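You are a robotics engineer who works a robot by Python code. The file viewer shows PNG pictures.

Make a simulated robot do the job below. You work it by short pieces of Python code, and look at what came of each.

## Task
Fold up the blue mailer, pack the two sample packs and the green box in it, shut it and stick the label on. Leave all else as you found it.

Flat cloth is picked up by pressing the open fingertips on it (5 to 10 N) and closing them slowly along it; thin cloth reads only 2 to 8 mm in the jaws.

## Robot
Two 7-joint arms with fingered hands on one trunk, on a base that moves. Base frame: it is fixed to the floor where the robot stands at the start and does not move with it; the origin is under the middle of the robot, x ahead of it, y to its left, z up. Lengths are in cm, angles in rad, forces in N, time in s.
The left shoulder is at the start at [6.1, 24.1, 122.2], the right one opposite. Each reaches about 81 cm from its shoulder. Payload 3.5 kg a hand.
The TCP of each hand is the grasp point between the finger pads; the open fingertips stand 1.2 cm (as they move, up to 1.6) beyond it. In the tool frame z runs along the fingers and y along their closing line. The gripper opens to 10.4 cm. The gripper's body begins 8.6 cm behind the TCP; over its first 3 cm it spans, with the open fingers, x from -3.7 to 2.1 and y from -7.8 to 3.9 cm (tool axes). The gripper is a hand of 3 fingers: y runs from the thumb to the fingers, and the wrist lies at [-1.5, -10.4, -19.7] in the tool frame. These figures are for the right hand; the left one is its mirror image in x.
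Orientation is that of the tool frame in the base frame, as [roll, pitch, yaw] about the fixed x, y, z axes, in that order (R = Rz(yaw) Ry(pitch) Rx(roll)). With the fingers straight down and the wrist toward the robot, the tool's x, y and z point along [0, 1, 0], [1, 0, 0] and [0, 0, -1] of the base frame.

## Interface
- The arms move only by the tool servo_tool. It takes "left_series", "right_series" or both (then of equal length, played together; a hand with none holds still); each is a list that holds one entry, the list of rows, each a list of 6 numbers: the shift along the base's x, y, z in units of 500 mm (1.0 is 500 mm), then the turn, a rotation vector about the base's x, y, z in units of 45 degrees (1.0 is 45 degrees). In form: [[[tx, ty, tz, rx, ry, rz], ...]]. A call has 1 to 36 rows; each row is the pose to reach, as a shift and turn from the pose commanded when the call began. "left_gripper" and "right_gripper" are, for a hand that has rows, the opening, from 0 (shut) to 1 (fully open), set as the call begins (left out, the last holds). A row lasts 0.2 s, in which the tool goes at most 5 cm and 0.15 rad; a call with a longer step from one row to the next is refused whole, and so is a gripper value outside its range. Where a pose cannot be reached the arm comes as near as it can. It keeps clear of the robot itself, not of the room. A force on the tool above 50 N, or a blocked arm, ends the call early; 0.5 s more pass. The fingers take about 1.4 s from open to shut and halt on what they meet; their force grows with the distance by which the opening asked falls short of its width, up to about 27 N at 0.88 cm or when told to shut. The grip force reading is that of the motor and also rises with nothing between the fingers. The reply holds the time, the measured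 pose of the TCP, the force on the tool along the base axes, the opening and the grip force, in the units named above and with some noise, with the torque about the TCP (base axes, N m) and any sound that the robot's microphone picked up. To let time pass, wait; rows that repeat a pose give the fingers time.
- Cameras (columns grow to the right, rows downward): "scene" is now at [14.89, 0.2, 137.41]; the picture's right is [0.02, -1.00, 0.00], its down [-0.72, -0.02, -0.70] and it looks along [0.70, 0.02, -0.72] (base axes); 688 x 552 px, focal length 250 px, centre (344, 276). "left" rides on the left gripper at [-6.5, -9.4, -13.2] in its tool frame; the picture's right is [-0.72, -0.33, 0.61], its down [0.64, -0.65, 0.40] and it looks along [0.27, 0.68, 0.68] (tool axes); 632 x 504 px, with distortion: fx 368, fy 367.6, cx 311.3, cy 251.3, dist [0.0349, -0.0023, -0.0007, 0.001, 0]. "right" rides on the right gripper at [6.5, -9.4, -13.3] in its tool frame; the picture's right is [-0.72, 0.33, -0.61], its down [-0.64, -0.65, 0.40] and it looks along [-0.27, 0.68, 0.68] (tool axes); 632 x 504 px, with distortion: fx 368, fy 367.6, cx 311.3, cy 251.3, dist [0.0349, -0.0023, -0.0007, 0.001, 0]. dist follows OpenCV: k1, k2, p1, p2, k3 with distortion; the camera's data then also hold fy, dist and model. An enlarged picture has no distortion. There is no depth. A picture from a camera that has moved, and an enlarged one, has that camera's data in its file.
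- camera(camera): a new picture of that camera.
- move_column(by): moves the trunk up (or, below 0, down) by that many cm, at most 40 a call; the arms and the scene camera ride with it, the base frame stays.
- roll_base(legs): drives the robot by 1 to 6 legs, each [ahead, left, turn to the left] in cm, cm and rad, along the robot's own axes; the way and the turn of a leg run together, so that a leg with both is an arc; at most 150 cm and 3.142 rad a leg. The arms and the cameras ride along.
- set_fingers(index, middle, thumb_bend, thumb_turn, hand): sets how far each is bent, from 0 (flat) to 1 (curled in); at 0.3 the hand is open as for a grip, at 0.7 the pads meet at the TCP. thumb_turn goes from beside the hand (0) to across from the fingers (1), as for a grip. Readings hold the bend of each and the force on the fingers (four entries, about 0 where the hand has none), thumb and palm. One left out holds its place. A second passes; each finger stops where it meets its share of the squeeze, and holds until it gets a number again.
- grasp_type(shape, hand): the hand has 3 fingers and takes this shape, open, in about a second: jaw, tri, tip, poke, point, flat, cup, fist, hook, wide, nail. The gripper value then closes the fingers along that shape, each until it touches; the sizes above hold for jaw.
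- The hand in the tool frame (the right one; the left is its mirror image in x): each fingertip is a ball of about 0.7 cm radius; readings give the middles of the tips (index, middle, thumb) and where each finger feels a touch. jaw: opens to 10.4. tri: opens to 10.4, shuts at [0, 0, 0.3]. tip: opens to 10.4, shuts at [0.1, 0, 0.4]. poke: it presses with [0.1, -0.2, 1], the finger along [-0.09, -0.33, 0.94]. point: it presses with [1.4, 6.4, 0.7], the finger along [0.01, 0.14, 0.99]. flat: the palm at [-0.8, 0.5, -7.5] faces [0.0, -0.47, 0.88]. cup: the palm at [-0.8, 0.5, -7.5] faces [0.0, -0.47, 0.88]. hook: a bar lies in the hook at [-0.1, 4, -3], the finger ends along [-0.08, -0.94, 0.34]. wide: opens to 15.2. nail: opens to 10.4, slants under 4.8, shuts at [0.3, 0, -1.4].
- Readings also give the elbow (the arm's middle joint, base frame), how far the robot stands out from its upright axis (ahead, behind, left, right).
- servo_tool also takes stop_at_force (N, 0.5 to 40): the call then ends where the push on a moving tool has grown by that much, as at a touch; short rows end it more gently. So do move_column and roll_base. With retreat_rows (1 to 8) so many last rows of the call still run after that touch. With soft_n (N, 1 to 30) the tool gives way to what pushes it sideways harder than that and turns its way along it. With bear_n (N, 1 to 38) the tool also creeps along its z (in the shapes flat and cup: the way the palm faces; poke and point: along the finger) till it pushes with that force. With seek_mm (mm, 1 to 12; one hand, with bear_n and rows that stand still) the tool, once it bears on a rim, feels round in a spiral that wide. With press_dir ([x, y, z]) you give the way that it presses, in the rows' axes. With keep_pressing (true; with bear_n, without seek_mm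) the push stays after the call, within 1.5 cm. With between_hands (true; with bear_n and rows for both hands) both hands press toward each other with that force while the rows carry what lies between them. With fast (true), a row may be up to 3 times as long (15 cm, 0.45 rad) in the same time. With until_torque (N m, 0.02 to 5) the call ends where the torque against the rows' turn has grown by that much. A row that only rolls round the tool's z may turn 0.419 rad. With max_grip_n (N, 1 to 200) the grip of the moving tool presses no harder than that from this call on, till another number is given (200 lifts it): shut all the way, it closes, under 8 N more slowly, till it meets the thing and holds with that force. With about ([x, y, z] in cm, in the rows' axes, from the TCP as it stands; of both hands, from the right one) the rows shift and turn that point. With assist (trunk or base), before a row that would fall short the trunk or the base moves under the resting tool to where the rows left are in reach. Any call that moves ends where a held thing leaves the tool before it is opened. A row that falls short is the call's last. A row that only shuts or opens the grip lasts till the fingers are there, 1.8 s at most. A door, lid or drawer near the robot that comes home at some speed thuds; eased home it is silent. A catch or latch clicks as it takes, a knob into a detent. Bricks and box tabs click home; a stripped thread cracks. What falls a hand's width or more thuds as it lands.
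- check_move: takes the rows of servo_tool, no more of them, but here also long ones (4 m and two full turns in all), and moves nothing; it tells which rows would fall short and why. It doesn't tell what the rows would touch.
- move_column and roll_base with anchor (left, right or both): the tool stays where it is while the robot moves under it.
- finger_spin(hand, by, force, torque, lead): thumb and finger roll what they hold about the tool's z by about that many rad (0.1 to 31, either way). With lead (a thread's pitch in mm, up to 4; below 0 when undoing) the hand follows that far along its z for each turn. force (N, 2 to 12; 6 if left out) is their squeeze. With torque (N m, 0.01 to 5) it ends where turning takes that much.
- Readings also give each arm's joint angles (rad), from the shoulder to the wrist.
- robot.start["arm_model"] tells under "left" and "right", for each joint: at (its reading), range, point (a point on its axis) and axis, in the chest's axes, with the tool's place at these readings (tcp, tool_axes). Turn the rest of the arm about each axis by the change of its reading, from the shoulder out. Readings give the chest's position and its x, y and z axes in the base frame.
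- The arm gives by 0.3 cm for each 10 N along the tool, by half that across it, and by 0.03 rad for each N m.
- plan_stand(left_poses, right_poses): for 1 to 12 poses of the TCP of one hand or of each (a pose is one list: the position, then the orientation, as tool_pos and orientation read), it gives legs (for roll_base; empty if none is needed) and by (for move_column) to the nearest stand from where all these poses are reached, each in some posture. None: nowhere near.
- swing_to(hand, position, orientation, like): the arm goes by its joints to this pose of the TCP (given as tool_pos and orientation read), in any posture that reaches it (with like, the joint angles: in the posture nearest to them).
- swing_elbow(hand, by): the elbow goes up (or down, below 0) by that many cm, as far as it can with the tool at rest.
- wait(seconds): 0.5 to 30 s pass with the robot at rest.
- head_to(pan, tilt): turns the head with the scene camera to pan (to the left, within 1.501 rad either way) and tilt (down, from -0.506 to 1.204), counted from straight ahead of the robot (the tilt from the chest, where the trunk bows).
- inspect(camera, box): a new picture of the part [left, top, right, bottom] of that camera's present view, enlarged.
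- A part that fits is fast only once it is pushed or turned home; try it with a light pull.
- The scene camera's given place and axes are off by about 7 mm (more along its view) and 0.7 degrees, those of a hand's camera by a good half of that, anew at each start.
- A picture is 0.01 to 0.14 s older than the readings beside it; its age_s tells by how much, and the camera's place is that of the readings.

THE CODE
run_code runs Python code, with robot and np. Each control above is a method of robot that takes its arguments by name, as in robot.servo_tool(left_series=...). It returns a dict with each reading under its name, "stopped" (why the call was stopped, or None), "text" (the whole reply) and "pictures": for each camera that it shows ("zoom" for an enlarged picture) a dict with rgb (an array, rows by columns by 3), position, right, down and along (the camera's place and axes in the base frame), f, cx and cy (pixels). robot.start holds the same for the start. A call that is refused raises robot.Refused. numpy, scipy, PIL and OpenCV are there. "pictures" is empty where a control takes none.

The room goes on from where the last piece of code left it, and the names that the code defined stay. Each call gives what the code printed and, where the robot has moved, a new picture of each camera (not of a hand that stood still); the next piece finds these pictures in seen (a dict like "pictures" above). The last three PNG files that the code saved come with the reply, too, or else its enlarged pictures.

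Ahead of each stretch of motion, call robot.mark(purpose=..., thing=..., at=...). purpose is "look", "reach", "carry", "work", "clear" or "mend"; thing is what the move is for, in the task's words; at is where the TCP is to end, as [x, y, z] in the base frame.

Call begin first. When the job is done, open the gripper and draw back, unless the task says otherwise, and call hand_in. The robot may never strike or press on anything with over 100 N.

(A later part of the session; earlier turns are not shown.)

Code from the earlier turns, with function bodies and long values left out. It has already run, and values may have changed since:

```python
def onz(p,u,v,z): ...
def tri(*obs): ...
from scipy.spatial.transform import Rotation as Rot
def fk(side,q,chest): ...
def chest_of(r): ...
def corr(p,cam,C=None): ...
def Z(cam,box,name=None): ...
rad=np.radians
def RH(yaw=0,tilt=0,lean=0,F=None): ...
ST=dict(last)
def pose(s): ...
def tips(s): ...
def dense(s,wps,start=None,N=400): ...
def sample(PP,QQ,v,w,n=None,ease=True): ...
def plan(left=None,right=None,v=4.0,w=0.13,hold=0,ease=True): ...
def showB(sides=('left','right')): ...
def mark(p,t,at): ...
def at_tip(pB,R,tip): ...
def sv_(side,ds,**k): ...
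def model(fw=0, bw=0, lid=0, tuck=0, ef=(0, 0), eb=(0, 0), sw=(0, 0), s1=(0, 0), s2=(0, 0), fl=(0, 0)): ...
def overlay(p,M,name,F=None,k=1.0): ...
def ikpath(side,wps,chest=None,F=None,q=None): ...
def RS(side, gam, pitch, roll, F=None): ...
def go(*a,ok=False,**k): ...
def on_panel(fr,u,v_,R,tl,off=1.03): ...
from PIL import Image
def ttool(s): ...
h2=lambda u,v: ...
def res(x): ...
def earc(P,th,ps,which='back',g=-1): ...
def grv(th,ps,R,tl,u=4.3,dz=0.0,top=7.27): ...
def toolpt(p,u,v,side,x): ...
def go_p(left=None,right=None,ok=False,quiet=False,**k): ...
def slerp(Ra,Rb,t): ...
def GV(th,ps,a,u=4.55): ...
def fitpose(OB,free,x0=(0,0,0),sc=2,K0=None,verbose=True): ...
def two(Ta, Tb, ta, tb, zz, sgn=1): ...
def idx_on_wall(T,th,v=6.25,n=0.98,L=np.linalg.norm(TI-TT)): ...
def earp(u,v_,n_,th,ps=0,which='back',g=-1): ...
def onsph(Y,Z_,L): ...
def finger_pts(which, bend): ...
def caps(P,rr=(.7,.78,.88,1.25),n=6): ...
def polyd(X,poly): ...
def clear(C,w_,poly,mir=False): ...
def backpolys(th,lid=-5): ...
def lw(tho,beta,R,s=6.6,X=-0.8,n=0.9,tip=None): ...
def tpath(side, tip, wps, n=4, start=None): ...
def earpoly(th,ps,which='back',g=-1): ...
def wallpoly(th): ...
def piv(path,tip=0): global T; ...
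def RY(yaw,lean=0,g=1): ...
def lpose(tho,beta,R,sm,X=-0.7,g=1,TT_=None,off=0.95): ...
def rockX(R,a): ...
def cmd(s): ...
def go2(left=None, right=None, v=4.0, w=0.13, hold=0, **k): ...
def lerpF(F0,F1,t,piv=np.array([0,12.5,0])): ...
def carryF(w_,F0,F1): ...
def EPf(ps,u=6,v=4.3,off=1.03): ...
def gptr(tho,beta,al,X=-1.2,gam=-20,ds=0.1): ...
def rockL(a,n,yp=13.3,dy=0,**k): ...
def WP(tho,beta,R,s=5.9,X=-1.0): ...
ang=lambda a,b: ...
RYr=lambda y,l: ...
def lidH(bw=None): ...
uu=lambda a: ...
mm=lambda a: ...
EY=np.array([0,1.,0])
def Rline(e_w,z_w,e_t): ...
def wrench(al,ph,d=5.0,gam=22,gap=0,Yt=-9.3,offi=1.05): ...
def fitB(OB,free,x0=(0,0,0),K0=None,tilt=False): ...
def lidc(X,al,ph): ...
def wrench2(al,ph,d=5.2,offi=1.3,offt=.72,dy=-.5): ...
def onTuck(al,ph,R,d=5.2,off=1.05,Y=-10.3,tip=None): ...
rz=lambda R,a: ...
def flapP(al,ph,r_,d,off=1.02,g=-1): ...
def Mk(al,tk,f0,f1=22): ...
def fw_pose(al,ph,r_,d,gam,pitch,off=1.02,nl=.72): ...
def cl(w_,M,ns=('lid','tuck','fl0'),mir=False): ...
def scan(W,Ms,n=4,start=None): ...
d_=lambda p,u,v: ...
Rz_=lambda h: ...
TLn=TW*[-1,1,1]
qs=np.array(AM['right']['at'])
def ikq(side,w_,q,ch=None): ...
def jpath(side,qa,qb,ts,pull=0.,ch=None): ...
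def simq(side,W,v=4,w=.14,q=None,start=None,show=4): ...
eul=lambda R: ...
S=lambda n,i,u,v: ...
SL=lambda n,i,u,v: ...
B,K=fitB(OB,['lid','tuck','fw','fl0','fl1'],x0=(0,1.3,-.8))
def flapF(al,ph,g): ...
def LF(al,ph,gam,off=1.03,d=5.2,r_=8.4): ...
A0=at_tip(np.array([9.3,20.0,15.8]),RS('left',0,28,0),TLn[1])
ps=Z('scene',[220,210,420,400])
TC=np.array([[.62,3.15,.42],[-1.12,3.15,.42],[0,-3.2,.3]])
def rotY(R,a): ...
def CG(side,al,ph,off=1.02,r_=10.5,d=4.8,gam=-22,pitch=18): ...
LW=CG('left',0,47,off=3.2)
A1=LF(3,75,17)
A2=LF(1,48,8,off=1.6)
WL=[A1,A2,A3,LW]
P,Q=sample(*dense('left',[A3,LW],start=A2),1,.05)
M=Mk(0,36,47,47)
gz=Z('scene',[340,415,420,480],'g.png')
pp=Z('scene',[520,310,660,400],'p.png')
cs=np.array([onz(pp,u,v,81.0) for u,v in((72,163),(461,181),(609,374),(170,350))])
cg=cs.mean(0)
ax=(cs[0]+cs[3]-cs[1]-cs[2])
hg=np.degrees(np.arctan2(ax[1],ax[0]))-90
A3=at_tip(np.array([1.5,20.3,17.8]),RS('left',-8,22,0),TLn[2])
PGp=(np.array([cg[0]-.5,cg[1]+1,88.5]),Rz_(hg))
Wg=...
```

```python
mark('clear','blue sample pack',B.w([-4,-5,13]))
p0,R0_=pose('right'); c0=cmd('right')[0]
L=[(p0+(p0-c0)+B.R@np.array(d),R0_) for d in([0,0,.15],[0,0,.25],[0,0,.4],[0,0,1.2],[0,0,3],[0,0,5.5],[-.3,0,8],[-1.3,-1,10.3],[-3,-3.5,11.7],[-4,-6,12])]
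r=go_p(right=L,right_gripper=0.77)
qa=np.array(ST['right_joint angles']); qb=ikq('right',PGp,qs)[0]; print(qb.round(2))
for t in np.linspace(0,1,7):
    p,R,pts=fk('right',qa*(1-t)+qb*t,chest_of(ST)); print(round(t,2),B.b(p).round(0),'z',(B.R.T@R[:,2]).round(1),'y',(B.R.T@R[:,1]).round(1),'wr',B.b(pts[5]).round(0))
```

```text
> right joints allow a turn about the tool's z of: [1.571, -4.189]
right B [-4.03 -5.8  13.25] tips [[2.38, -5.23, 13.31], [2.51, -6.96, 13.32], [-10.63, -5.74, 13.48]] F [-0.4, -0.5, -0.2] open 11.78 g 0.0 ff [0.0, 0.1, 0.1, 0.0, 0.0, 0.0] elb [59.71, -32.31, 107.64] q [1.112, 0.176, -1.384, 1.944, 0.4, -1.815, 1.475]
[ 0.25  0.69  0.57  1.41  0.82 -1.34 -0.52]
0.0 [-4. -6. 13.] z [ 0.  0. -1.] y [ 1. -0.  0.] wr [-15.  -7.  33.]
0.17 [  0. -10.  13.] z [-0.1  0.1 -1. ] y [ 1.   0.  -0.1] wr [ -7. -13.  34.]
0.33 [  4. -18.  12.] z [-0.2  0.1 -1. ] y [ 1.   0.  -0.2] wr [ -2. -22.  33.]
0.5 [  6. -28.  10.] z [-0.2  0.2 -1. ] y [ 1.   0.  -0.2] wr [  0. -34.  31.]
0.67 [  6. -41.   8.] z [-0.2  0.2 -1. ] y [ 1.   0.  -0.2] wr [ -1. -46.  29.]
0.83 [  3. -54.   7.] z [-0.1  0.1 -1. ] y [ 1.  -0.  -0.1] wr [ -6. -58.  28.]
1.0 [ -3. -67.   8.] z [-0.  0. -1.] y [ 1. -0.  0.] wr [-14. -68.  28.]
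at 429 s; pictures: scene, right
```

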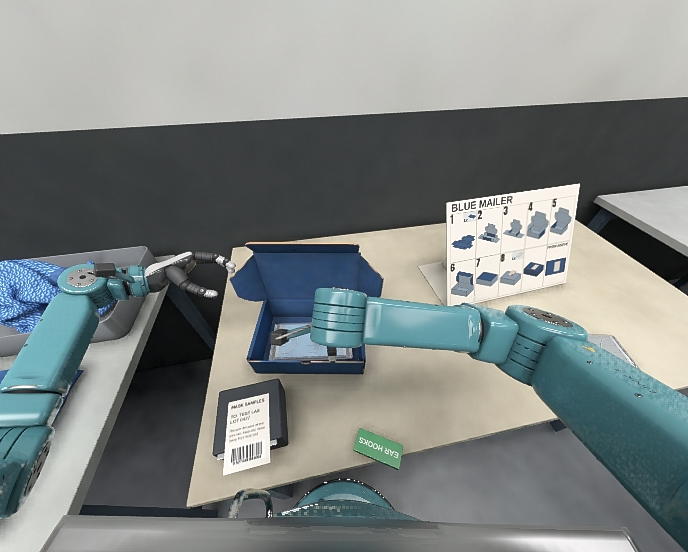

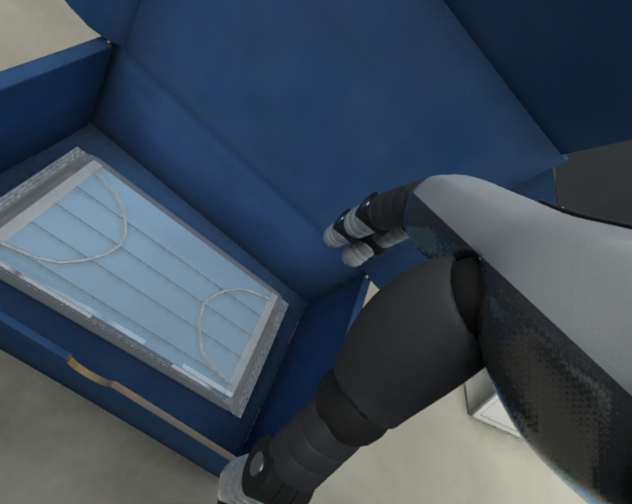

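```python
GG=(np.array([cg[0]+.05,cg[1],81.2]),Rz_(hg))
Wg=[(B.w([-7.5,-13,13.5]),RH(0)),(B.w([-7.5,-32,13]),RH(0)),(np.array([71.5,-56,91.5]),Rz_(hg)),(GG[0]+[0,0,5.5],GG[1])]
mark('reach','grey sample pack',GG[0])
r=go(right=Wg,v=4.2,right_gripper=0.85)
pr=corr(robot.camera(camera='right')['pictures']['right'],'right'); Image.fromarray(pr['rgb']).resize((1264,1008),Image.BICUBIC).save('r.png')
ps=Z('scene',[220,210,420,400]); K.update(lid=4.5,fl=[47,50]); overlay(ps,model(**K),'s.png',k=2)
```

```text
> right joints allow a turn about the tool's z of: [0.0, 0.0]
right B [ -2.67 -68.33   6.3 ] tips [[4.47, -68.04, 6.86], [4.44, -69.76, 6.68], [-9.94, -67.97, 6.79]] F [0.1, -0.4, 0.4] open 12.77 g 0.1 ff [0.1, 0.1, 0.0, 0.0, 0.1, 0.0] elb [39.61, -60.33, 119.53] q [0.803, 1.47, -1.194, 1.312, 1.831, -0.438, -0.304]
at 433 s; pictures: scene, right, r.png, s.png
```

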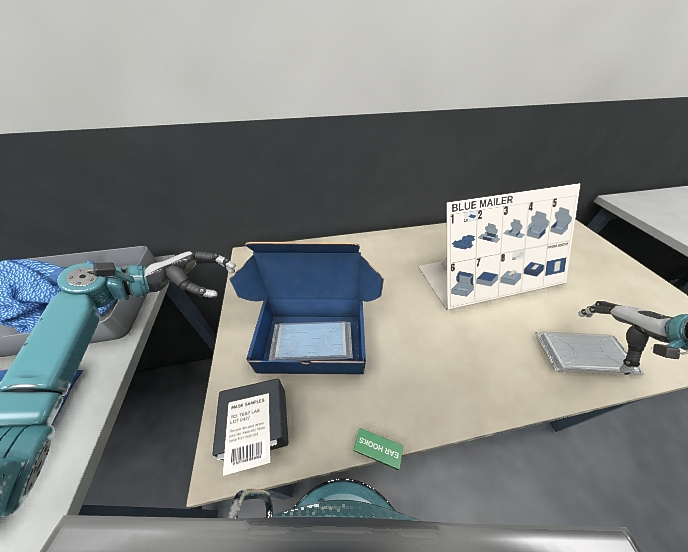

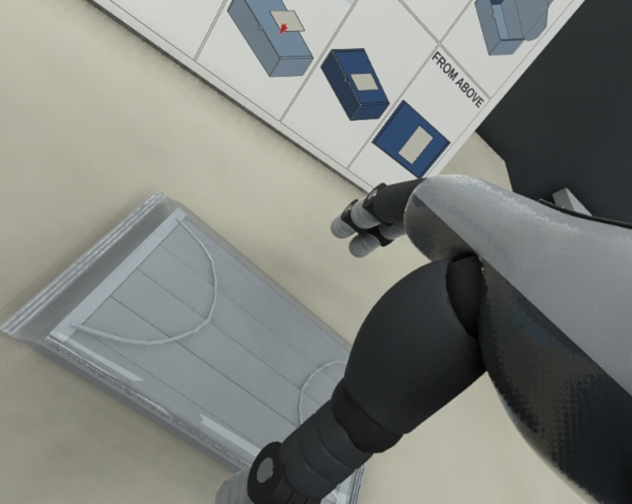

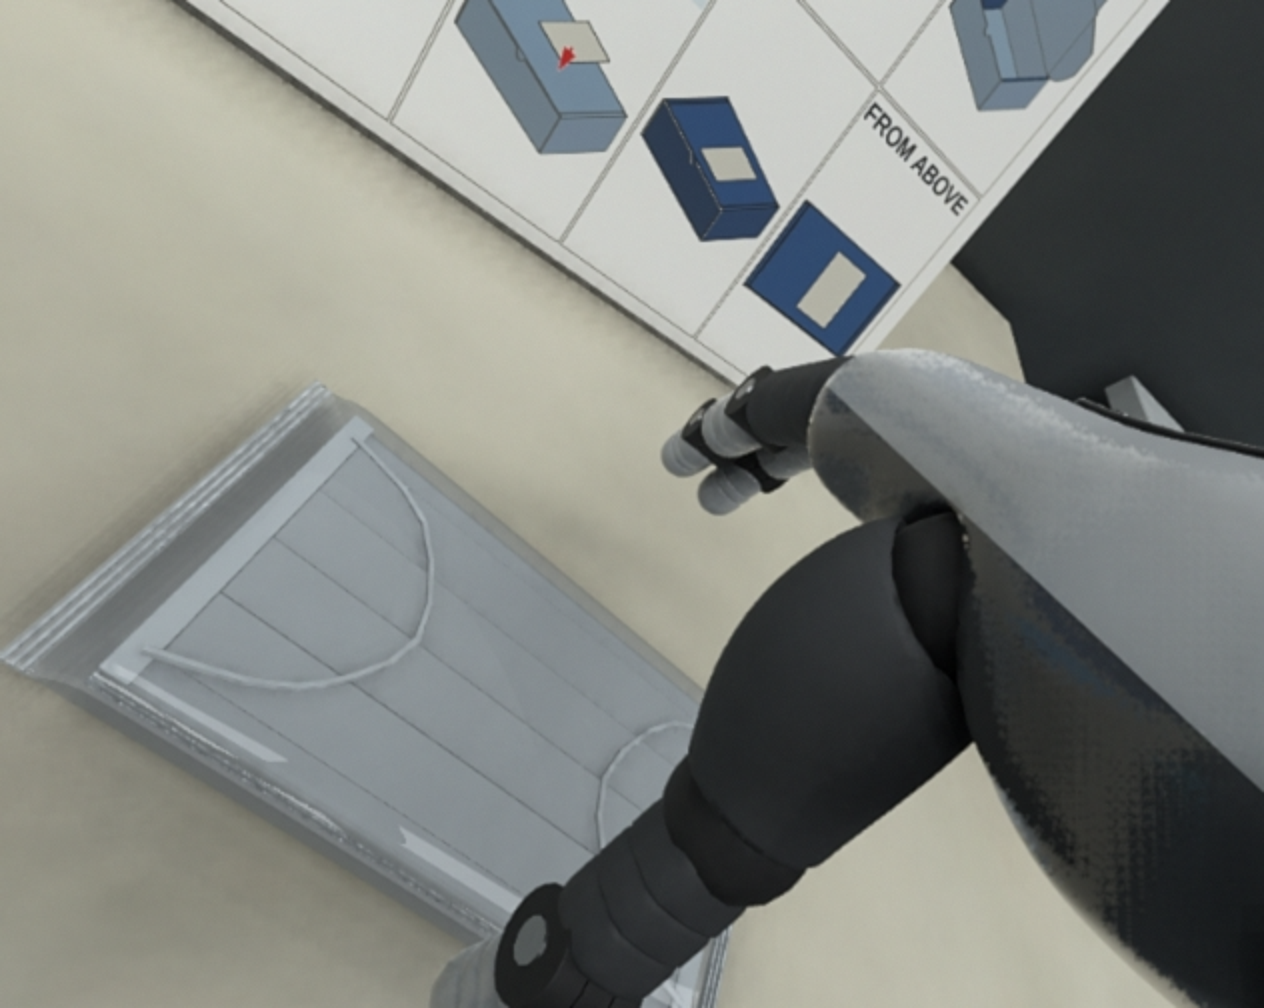

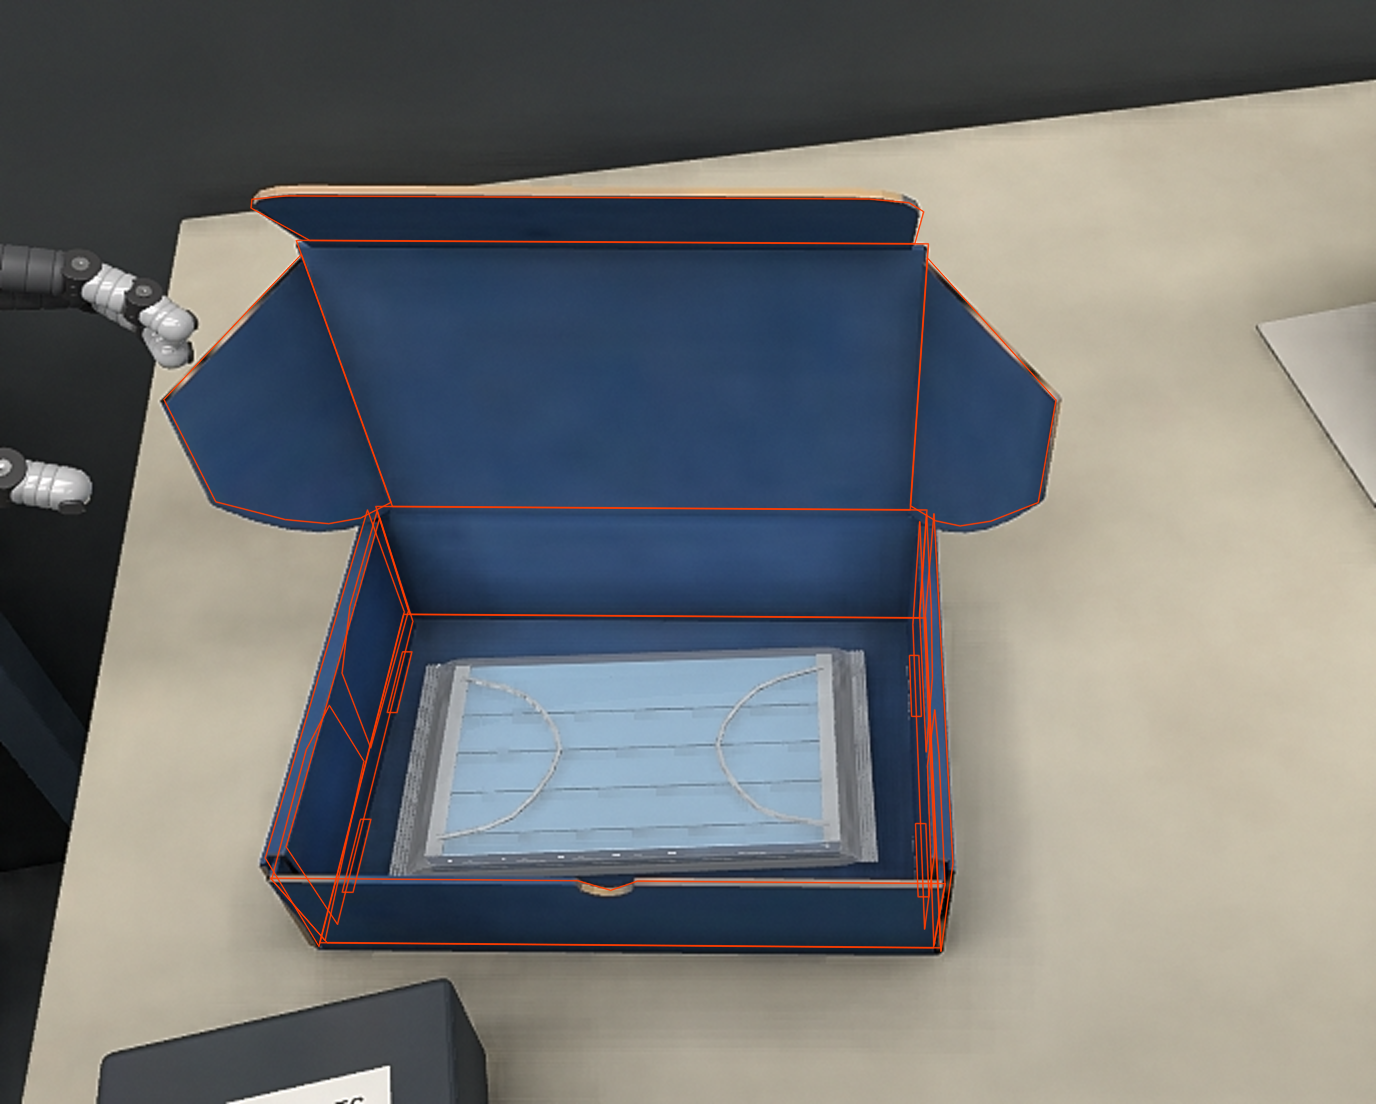

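```python
for nm,a,b in(('far L',(72,163),(318,383)),('near L',(170,350),(0,658)),('loop far',(130,179),(358,439)),('loop near',(208,318),(147,651))):
    t=tri((pp,*a),(pr,*h2(*b))); print(nm,t[0].round(2),t[1])
GG=(np.array([cg[0]+.1,cg[1],81.25]),Rz_(hg))
r=go(right=[GG],v=2.2)
r=sv_('right',[[0,0,-.02]]*5,right_gripper=0.5,max_grip_n=10); print(pose('right')[0])
mark('carry','grey sample pack into the mailer',B.w([0,0,3]))
r=go(right=[(pose('right')[0]+[0,0,5],None),(pose('right')[0]+[-2,5,11.5],None)],v=1.9,ok=True)
pp=Z('scene',[500,270,688,420],'p.png')
```

```text
far L [ 79.44 -55.46  80.58] [0.03, 0.03]
near L [ 69.06 -55.49  80.43] [0.03, 0.03]
loop far [ 78.16 -57.45  81.37] [0.07, 0.07]
loop near [ 70.4  -57.46  81.29] [0.03, 0.03]
  > right joints allow a turn about the tool's z of: [0.0, 0.0]
right B [ -2.76 -68.42   0.93] tips [[4.38, -68.12, 1.51], [4.36, -69.84, 1.33], [-10.02, -68.07, 1.4]] F [0.4, -0.7, 0.2] open 12.77 g 0.1 ff [0.1, 0.0, 0.0, 0.0, 0.0, 0.0] elb [41.48, -59.44, 116.51] q [0.782, 1.354, -1.281, 1.162, 2.011, -0.344, -0.504]
  > right joints allow a turn about the tool's z of: [0.0, 0.0]
right B [ -2.74 -68.42   0.97] tips [[1.26, -68.01, 0.4], [1.23, -69.69, 0.61], [-6.87, -68.2, 0.71]] F [0.5, 0.1, 1.0] open 6.91 g 1.8 ff [0.8, 0.4, 0.0, 0.0, 0.0, 0.1] elb [41.48, -59.44, 116.51] q [0.782, 1.354, -1.281, 1.164, 2.009, -0.344, -0.503]
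touch [[0.93, 4.26, 1.26], [-0.67, 3.96, 1.18], None]
[ 74.   -65.2   81.27]
  > right joints allow a turn about the tool's z of: [0.0, 0.0]
right B [ -4.33 -63.39  12.38] tips [[-0.21, -62.97, 11.98], [-0.35, -64.66, 12.02], [-8.72, -63.16, 12.1]] F [0.4, 0.6, -0.2] open 6.92 g 0.3 ff [0.1, 0.1, 0.0, 0.0, 0.0, 0.0] elb [36.21, -61.44, 123.45] q [0.906, 1.653, -1.225, 1.689, 1.464, -0.501, 0.169]
at 438 s; pictures: scene, right, p.png
```

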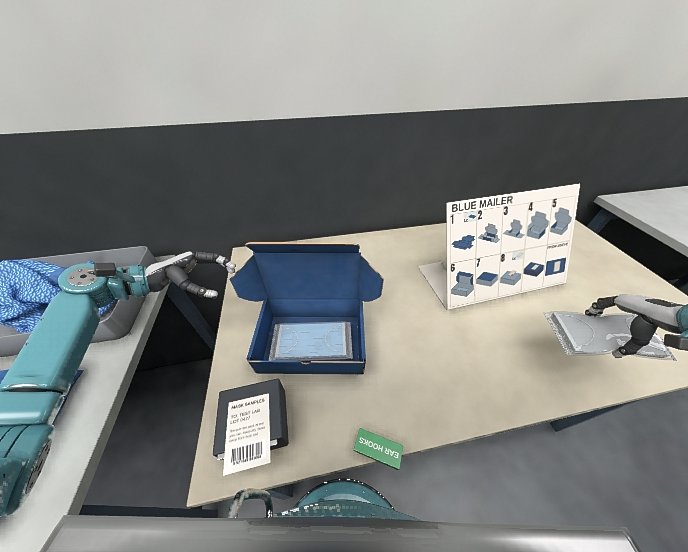

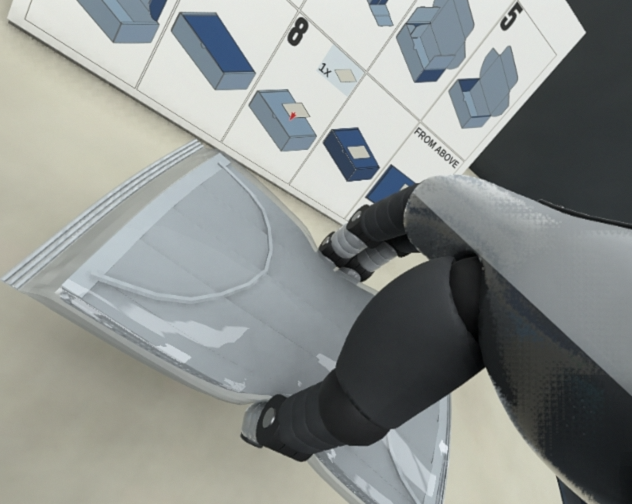

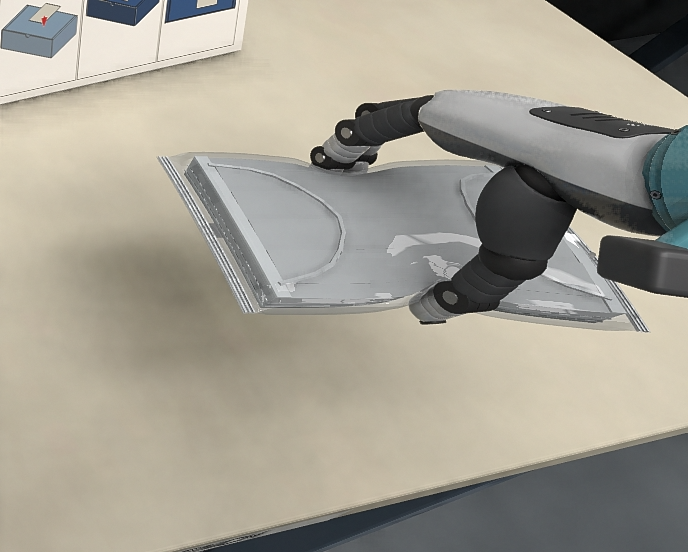

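```python
Wc=[(B.w([-5.5,-45,13.5]),RH(0)),(B.w([-5.5,-24,13.8]),RH(0)),(B.w([-4,-7,13.2]),RH(0)),(B.w([-1.0,0.2,11.8]),RH(0)),(B.w([0,.3,8.5]),RH(0))]
print(robot.check_move(**plan(None,Wc+[(B.w([0,.3,3]),RH(0))],v=3.4))['text'])
r=go(right=Wc,v=3.4)
pl=Z('left',[300,250,632,504],'l.png')
```

```text
every row is in reach
right fingertips at the last pose, as now bent (base frame): [[76.9, 4.5, 82.8], [76.9, 2.8, 82.8], [68.4, 3.4, 83.0]]
  > right joints allow a turn about the tool's z of: [0.873, -2.269]
right B [0.02 0.28 8.48] tips [[4.11, 0.9, 8.06], [4.05, -0.79, 8.08], [-4.38, 0.29, 8.23]] F [0.1, -0.2, -1.0] open 6.88 g 0.6 ff [0.0, 0.1, 0.0, 0.1, 0.2, 0.0] elb [59.33, -26.43, 107.63] q [1.112, -0.016, -1.449, 1.538, 0.361, -1.587, 1.45]
at 444 s; pictures: scene, right, l.png
```

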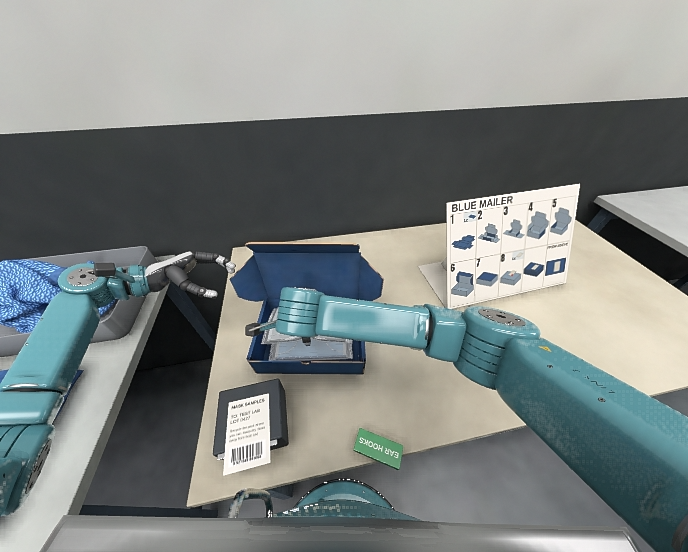

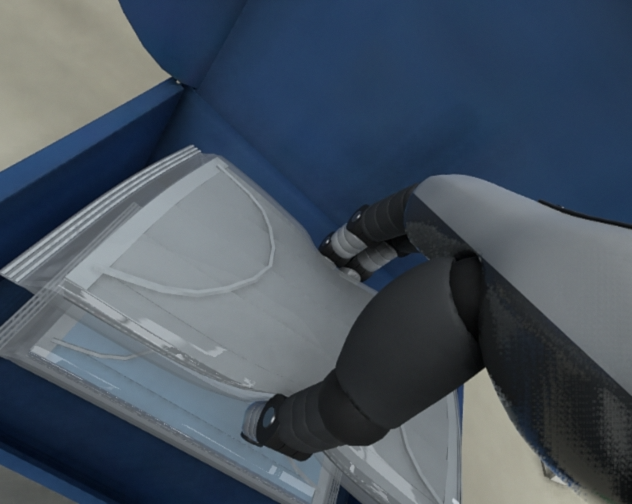

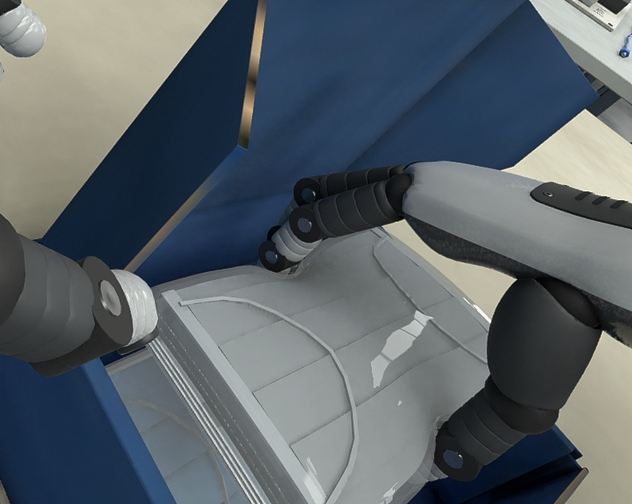

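```python
cs=np.array([onz(gz,u,v,82.1) for u,v in((172,106),(541,257),(508,453),(119,291))]); print(cs.round(1),np.linalg.norm(cs-np.roll(cs,1,0),axis=1).round(1))
ce=cs.mean(0); ax=(cs[0]+cs[3]-cs[1]-cs[2]); he=np.degrees(np.arctan2(ax[1],ax[0])); print(ce,he)
for z_ in(81.5,82,82.5): print(z_,onz(gz,119,291,z_).round(2),onz(gz,120,304,80).round(2))
GE=(np.array([ce[0],ce[1],81.45]),Rz_(he))
Wp=[(B.w([0,.3,3.0]),RH(0)),(B.w([0,.3,8]),RH(0)),(B.w([-3,-1,12.5]),RH(5)),(B.w([-13,-7,12.5]),Rz_(40)),(GE[0]+[1,0,7.5],GE[1]),GE]
simq('right',Wp,show=4); print(robot.check_move(**plan(None,Wp,v=4.2,w=.14))['text'])
```

```text
[[ 53.6  -9.2  82.1]
 [ 51.2 -17.5  82.1]
 [ 47.6 -16.5  82.1]
 [ 49.9  -8.1  82.1]] [3.9 8.7 3.7 8.7]
[ 50.6  -12.82  82.1 ] 74.0556058100375
81.5 [50.04 -8.09 81.5 ] [50.04 -8.15 80.  ]
82 [49.96 -8.08 82.  ] [50.04 -8.15 80.  ]
82.5 [49.88 -8.07 82.5 ] [50.04 -8.15 80.  ]
0 [0. 0. 7.] e 0.0 [ 1.09 -0.02 -1.47  1.5   0.34 -1.54  1.46] elb [ 59. -26. 107.] d 46
4 [-3. -1. 12.] e 0.0 [ 1.15  0.07 -1.43  1.79  0.42 -1.69  1.41] elb [ 60. -29. 109.] d 41
8 [-13.  -7.  12.] e 0.0 [ 1.14  0.42 -1.53  2.29  0.49 -1.48  1.14] elb [ 59. -39. 109.] d 29
12 [-22. -15.   9.] e 0.8 [ 1.12  0.84 -1.7   2.49  0.57 -1.    0.61] elb [ 53. -50. 111.] d 24
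15 [-23. -15.   1.] e 0.0 [ 0.94  0.83 -1.8   2.33  0.34 -0.84  0.55] elb [ 51. -50. 108.] d 28
max step 0.17
right hand would fall short: row 9, 10, 11, 12, 13, 14, 15 (row 9: the arm would meet the robot's body; short by 1.1 cm and 0.052 rad; another posture of the arm reaches the last pose; with assist the robot looks for a place from which the rows are in reach)
right fingertips at the last pose, as now bent (base frame): [[51.1, -8.6, 81.0], [52.7, -9.2, 81.0], [49.4, -17.0, 81.1]]
at 446 s; pictures: scene
```

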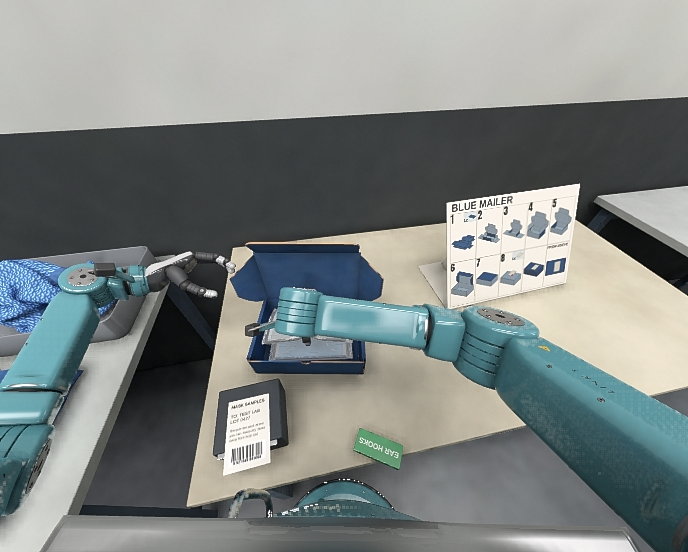

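```python
def tilty(R,a): return R@Rot.from_euler('y',rad(a)).as_matrix()
for tl_ in(15,25,35):
    Rg_=tilty(Rz_(he),tl_); print('tilt',tl_,'z',Rg_[:,2].round(2))
    tipc=np.array([-.12,0,.35])
    GE=(np.array([ce[0],ce[1],81.15])-Rg_@tipc,Rg_)
    Wp=[(B.w([0,.3,3.0]),RH(0)),(B.w([0,.3,8]),RH(0)),(B.w([-4,-2,12]),RH(15)),(B.w([-12,-9,11.5]),slerp(RH(15),Rg_,.7)),(GE[0]+[1.5,0,5.5],GE[1]),GE]
    print(robot.check_move(**plan(None,Wp,v=4.2,w=.14))['text'])
```

```text
tilt 15 z [-0.25  0.07 -0.97]
every row is in reach
right fingertips at the last pose, as now bent (base frame): [[51.0, -8.6, 81.3], [52.6, -9.2, 80.8], [49.2, -16.9, 81.2]]
tilt 25 z [-0.41  0.12 -0.91]
every row is in reach
right fingertips at the last pose, as now bent (base frame): [[51.0, -8.6, 81.4], [52.5, -9.1, 80.7], [49.3, -17.0, 81.2]]
tilt 35 z [-0.55  0.16 -0.82]
every row is in reach
right fingertips at the last pose, as now bent (base frame): [[51.1, -8.6, 81.5], [52.4, -9.1, 80.5], [49.3, -17.0, 81.2]]
at 446 s; pictures: scene
```

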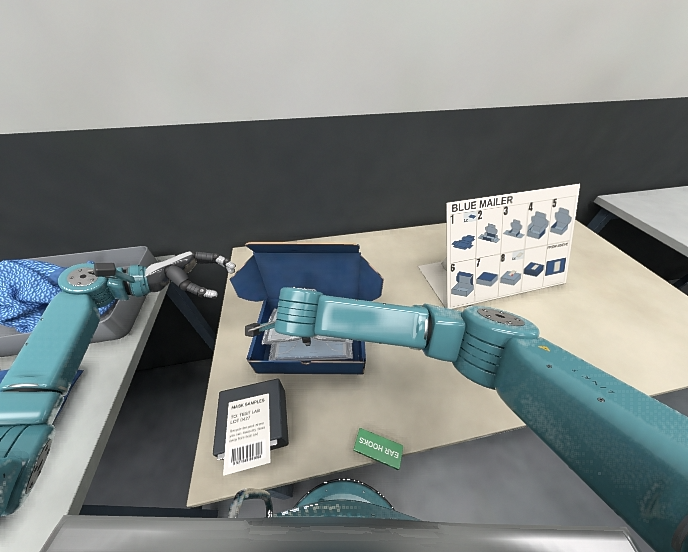

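```python
r=go(right=[(B.w([0,.3,2.95]),RH(0))],v=2.0,ok=True)
Rg_=tilty(Rz_(he),15); GE=(np.array([ce[0],ce[1],81.25])-Rg_@tipc,Rg_)
p0,R0_=pose('right')
L=[(p0+B.R@np.array(d),R0_) for d in([0,0,0.02],[0,0,.1],[0,0,.3],[0,0,1.2],[0,0,3.2])]
P,Q=sample(*dense('right',[(B.w([-.3,.2,9]),RH(0)),(B.w([-4,-2,12]),RH(15)),(B.w([-12,-9,11.5]),slerp(RH(15),Rg_,.7)),(GE[0]+[1.2,0,5.0],GE[1])],start=L[-1]),3.6,.13)
mark('reach','green box',GE[0])
r=go_p(right=L+list(zip(P,Q.as_matrix())),right_gripper=0.77)
ps=Z('scene',[220,210,420,400],'s.png')
pr=corr(robot.camera(camera='right')['pictures']['right'],'right'); Image.fromarray(pr['rgb']).resize((1264,1008),Image.BICUBIC).save('r.png')
```

```text
> right joints allow a turn about the tool's z of: [0.873, -2.094]
right B [-0.01  0.41  2.96] tips [[4.07, 1.04, 2.53], [4.02, -0.65, 2.56], [-4.41, 0.42, 2.71]] F [0.3, 0.3, 0.6] open 6.88 g 0.3 ff [0.0, 0.0, 0.1, 0.0, 0.1, 0.0] elb [57.82, -25.88, 105.52] q [1.031, -0.038, -1.503, 1.405, 0.281, -1.463, 1.463]
  > right joints allow a turn about the tool's z of: [0.349, -3.665]
right B [-22.15 -14.97   6.22] tips [[-20.54, -8.74, 6.51], [-18.92, -9.24, 5.98], [-24.23, -21.24, 6.4]] F [0.7, -0.1, -0.2] open 11.7 g 0.1 ff [0.1, 0.1, 0.0, 0.0, 0.0, 0.0] elb [51.0, -52.04, 109.98] q [0.997, 0.901, -1.6, 2.32, 0.967, -0.771, 0.269]
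at 452 s; pictures: scene, right, s.png, r.png
```

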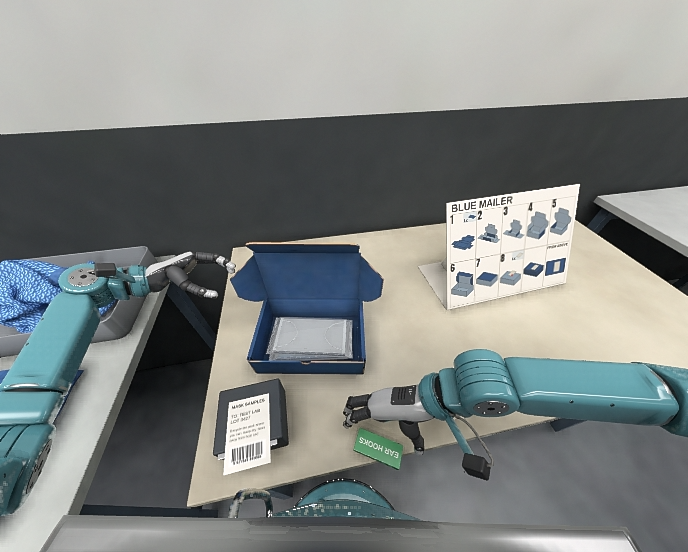

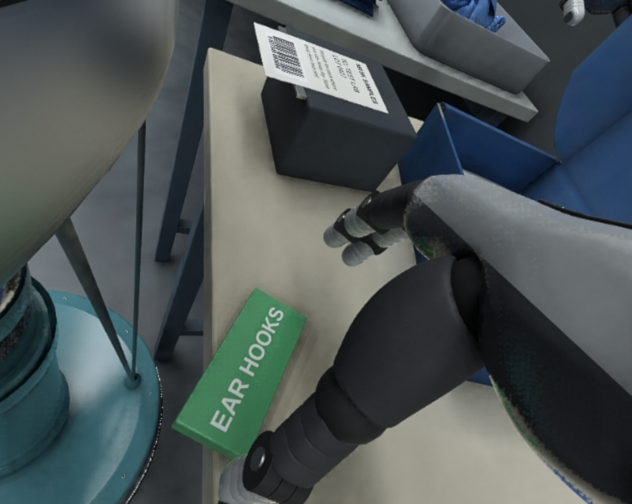

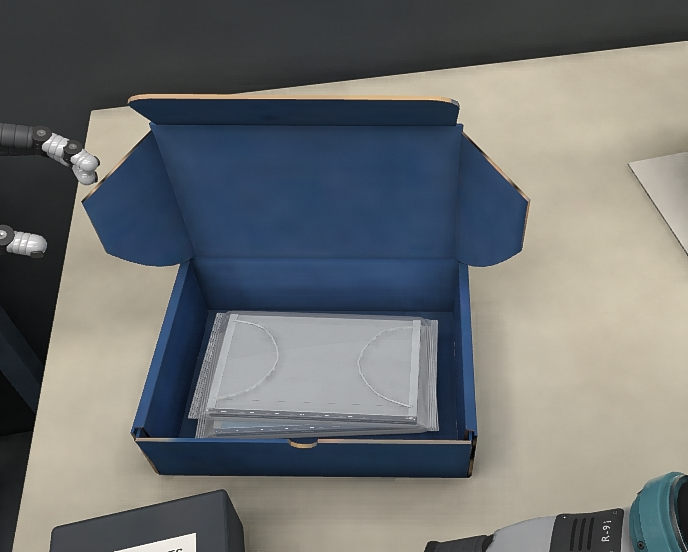

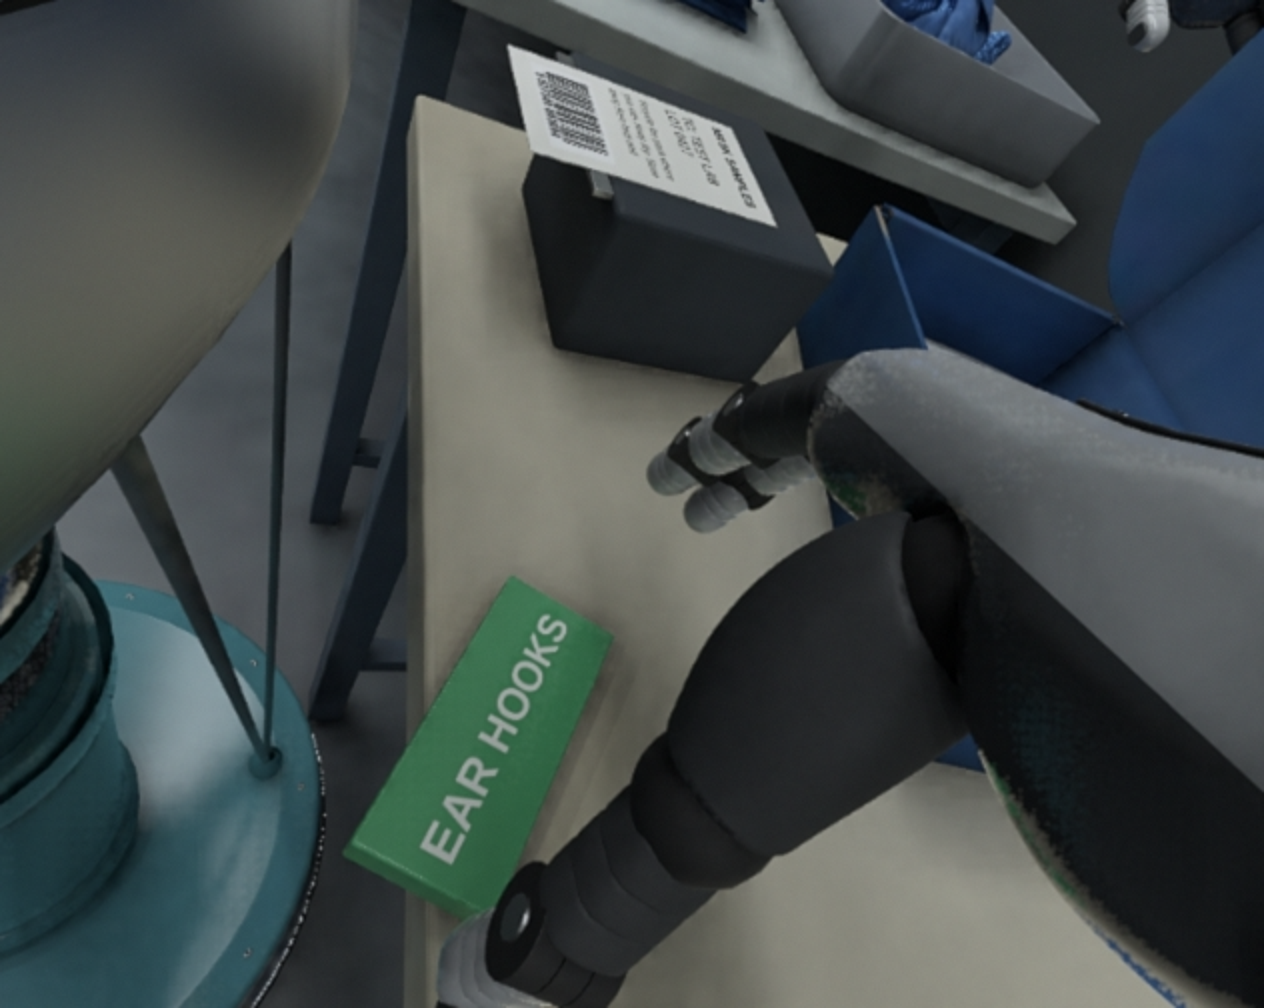

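```python
G4=[]
for nm,a,b in(('far L',(172,106),(613,636)),('near L',(119,291),(513,577)),('near R',(508,453),(355,841))):
    t=tri((gz,*a),(pr,*h2(*b))); G4.append(t[0]); print(nm,t[0].round(2),t[1])
t=tri((gz,503,465),(pr,*h2(343,854))); print('bottom near R',t[0].round(2),t[1])
lz=Z('scene',[200,365,310,485],'a.png'); lr=Z('right',[235,5,425,157],'b.png')
```

```text
far L [53.69 -9.18 81.52] [0.08, 0.08]
near L [50.04 -8.09 81.46] [0.01, 0.01]
near R [ 47.58 -16.52  81.9 ] [0.04, 0.04]
bottom near R [ 47.5  -16.58  80.79] [0.05, 0.05]
at 452 s; pictures: a.png, b.png
```

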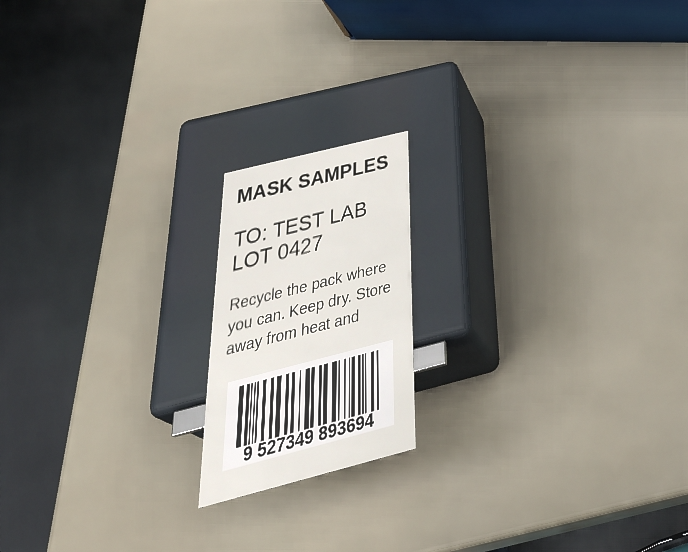

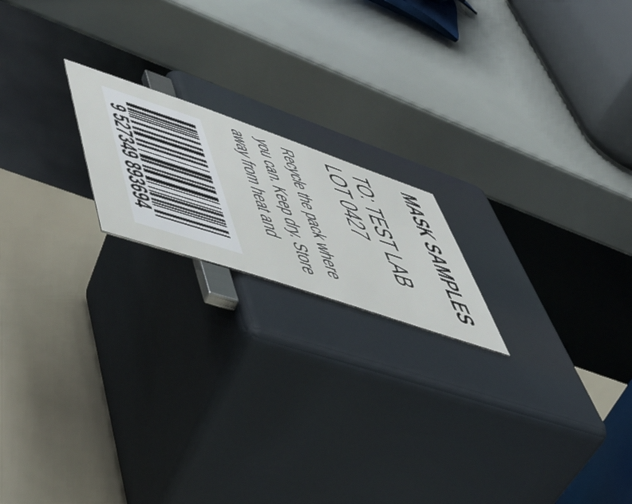

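```python
LB={}
for nm,a,b in(('far L',(224,173),(432,194)),('far R',(408,131),(509,354)),('near R',(415,449),(103,231)),('near L',(199,508),(64,59)),('bar R front',(445,364),(204,296)),('bar R back',(444,341),(237,299)),('disp far R',(453,64),(603,428))):
    t=tri((lz,*a),(lr,*b)); LB[nm]=t[0]; print(nm,t[0].round(2),t[1])
ce=np.array([50.66,-12.85]); Rg_=tilty(Rz_(74),13); GE=(np.array([ce[0],ce[1],81.02])-Rg_@tipc,Rg_)
print(robot.check_move(**plan(None,[GE],v=2))['text'])
r=go(right=[(GE[0]+[.2,0,2],GE[1]),GE],v=2.0)
r=sv_('right',[[0,0,0]]*6,right_gripper=0.42,max_grip_n=8); print(tips('right').round(2))
```

```text
far L [54.95 16.25 87.55] [0.04, 0.04]
far R [57.08  9.03 87.6 ] [0.05, 0.05]
near R [46.36  5.79 87.49] [0.01, 0.01]
near L [44.19 12.92 87.51] [0.01, 0.01]
bar R front [48.94  5.39 87.35] [0.05, 0.05]
bar R back [49.65  5.57 87.53] [0.04, 0.04]
disp far R [60.01  7.85 87.49] [0.09, 0.09]
every row is in reach
right fingertips at the last pose, as now bent (base frame): [[52.0, -6.3, 81.7], [53.6, -6.8, 81.2], [49.0, -19.1, 81.7]]
  > right joints allow a turn about the tool's z of: [0.524, -3.84]
right B [-23.24 -14.91   1.24] tips [[-21.68, -8.66, 1.48], [-20.04, -9.16, 1.0], [-25.3, -21.19, 1.45]] F [0.2, -0.3, -0.3] open 11.7 g 0.1 ff [0.0, 0.0, 0.1, 0.1, 0.0, 0.1] elb [50.12, -51.17, 108.05] q [0.902, 0.86, -1.663, 2.222, 0.806, -0.696, 0.271]
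  > right joints allow a turn about the tool's z of: [0.524, -3.84]
right B [-23.2  -14.9    1.27] tips [[-22.36, -10.42, 0.92], [-20.75, -10.93, 0.66], [-25.01, -20.12, 1.0]] F [-0.2, -0.5, 2.0] open 8.49 g 7.8 ff [5.6, 3.1, 0.0, 0.0, 7.6, 0.0] elb [50.12, -51.17, 108.05] q [0.902, 0.86, -1.662, 2.222, 0.805, -0.696, 0.271]
touch [[0.56, 3.98, 0.35], [-1.28, 4.32, 0.84], [0.02, -4.91, 0.1]]
[[ 51.14  -8.4   81.22]
 [ 52.78  -8.81  80.96]
 [ 49.05 -18.23  81.3 ]]
at 456 s; pictures: scene, right
```

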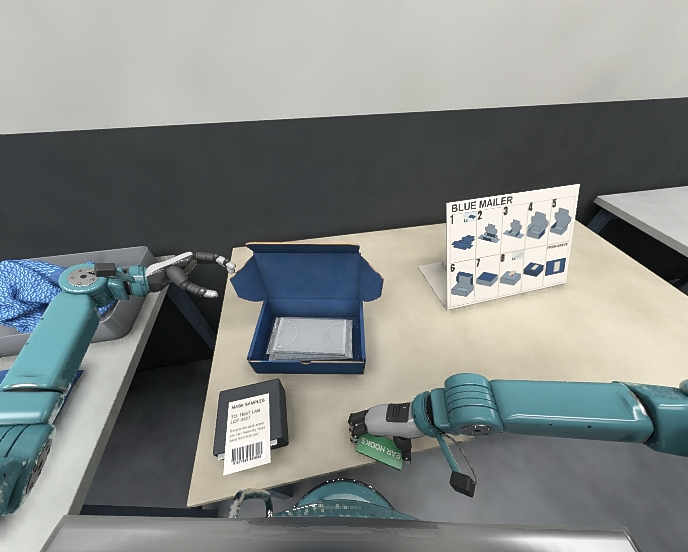

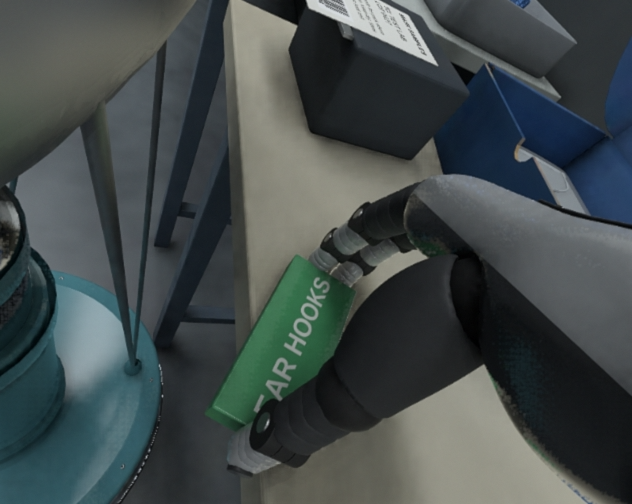

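```python
p0,R0_=pose('right'); Rp=tilty(RH(0),13)
W=[(p0+[.6,0,5],R0_),(B.w([-13,-9,12]),slerp(R0_,Rp,.35)),(B.w([-4,-2.2,12.3]),slerp(R0_,Rp,.85)),(B.w([-.2,0,9.5]),Rp),(B.w([.1,0,5.6]),Rp)]
print(robot.check_move(**plan(None,W,v=3,w=.12))['text'])
mark('carry','green box into the mailer',B.w([.1,0,4.9]))
r=go(right=W,v=3.0,w=.12)
pl=Z('left',[300,250,632,504],'l.png')
```

```text
every row is in reach
right fingertips at the last pose, as now bent (base frame): [[77.6, 4.4, 85.5], [77.8, 2.7, 85.2], [67.7, 3.2, 85.5]]
  > right joints allow a turn about the tool's z of: [1.396, -1.047]
right B [0.42 0.09 5.54] tips [[4.93, 0.76, 5.21], [4.98, -0.94, 4.95], [-5.1, 0.08, 5.24]] F [-0.2, 0.6, 2.1] open 8.55 g 7.9 ff [5.8, 1.7, 0.1, 0.1, 7.4, 0.1] elb [57.14, -30.33, 103.94] q [0.967, 0.11, -1.379, 1.604, 0.258, -1.356, 1.492]
at 459 s; pictures: scene, right, l.png
```

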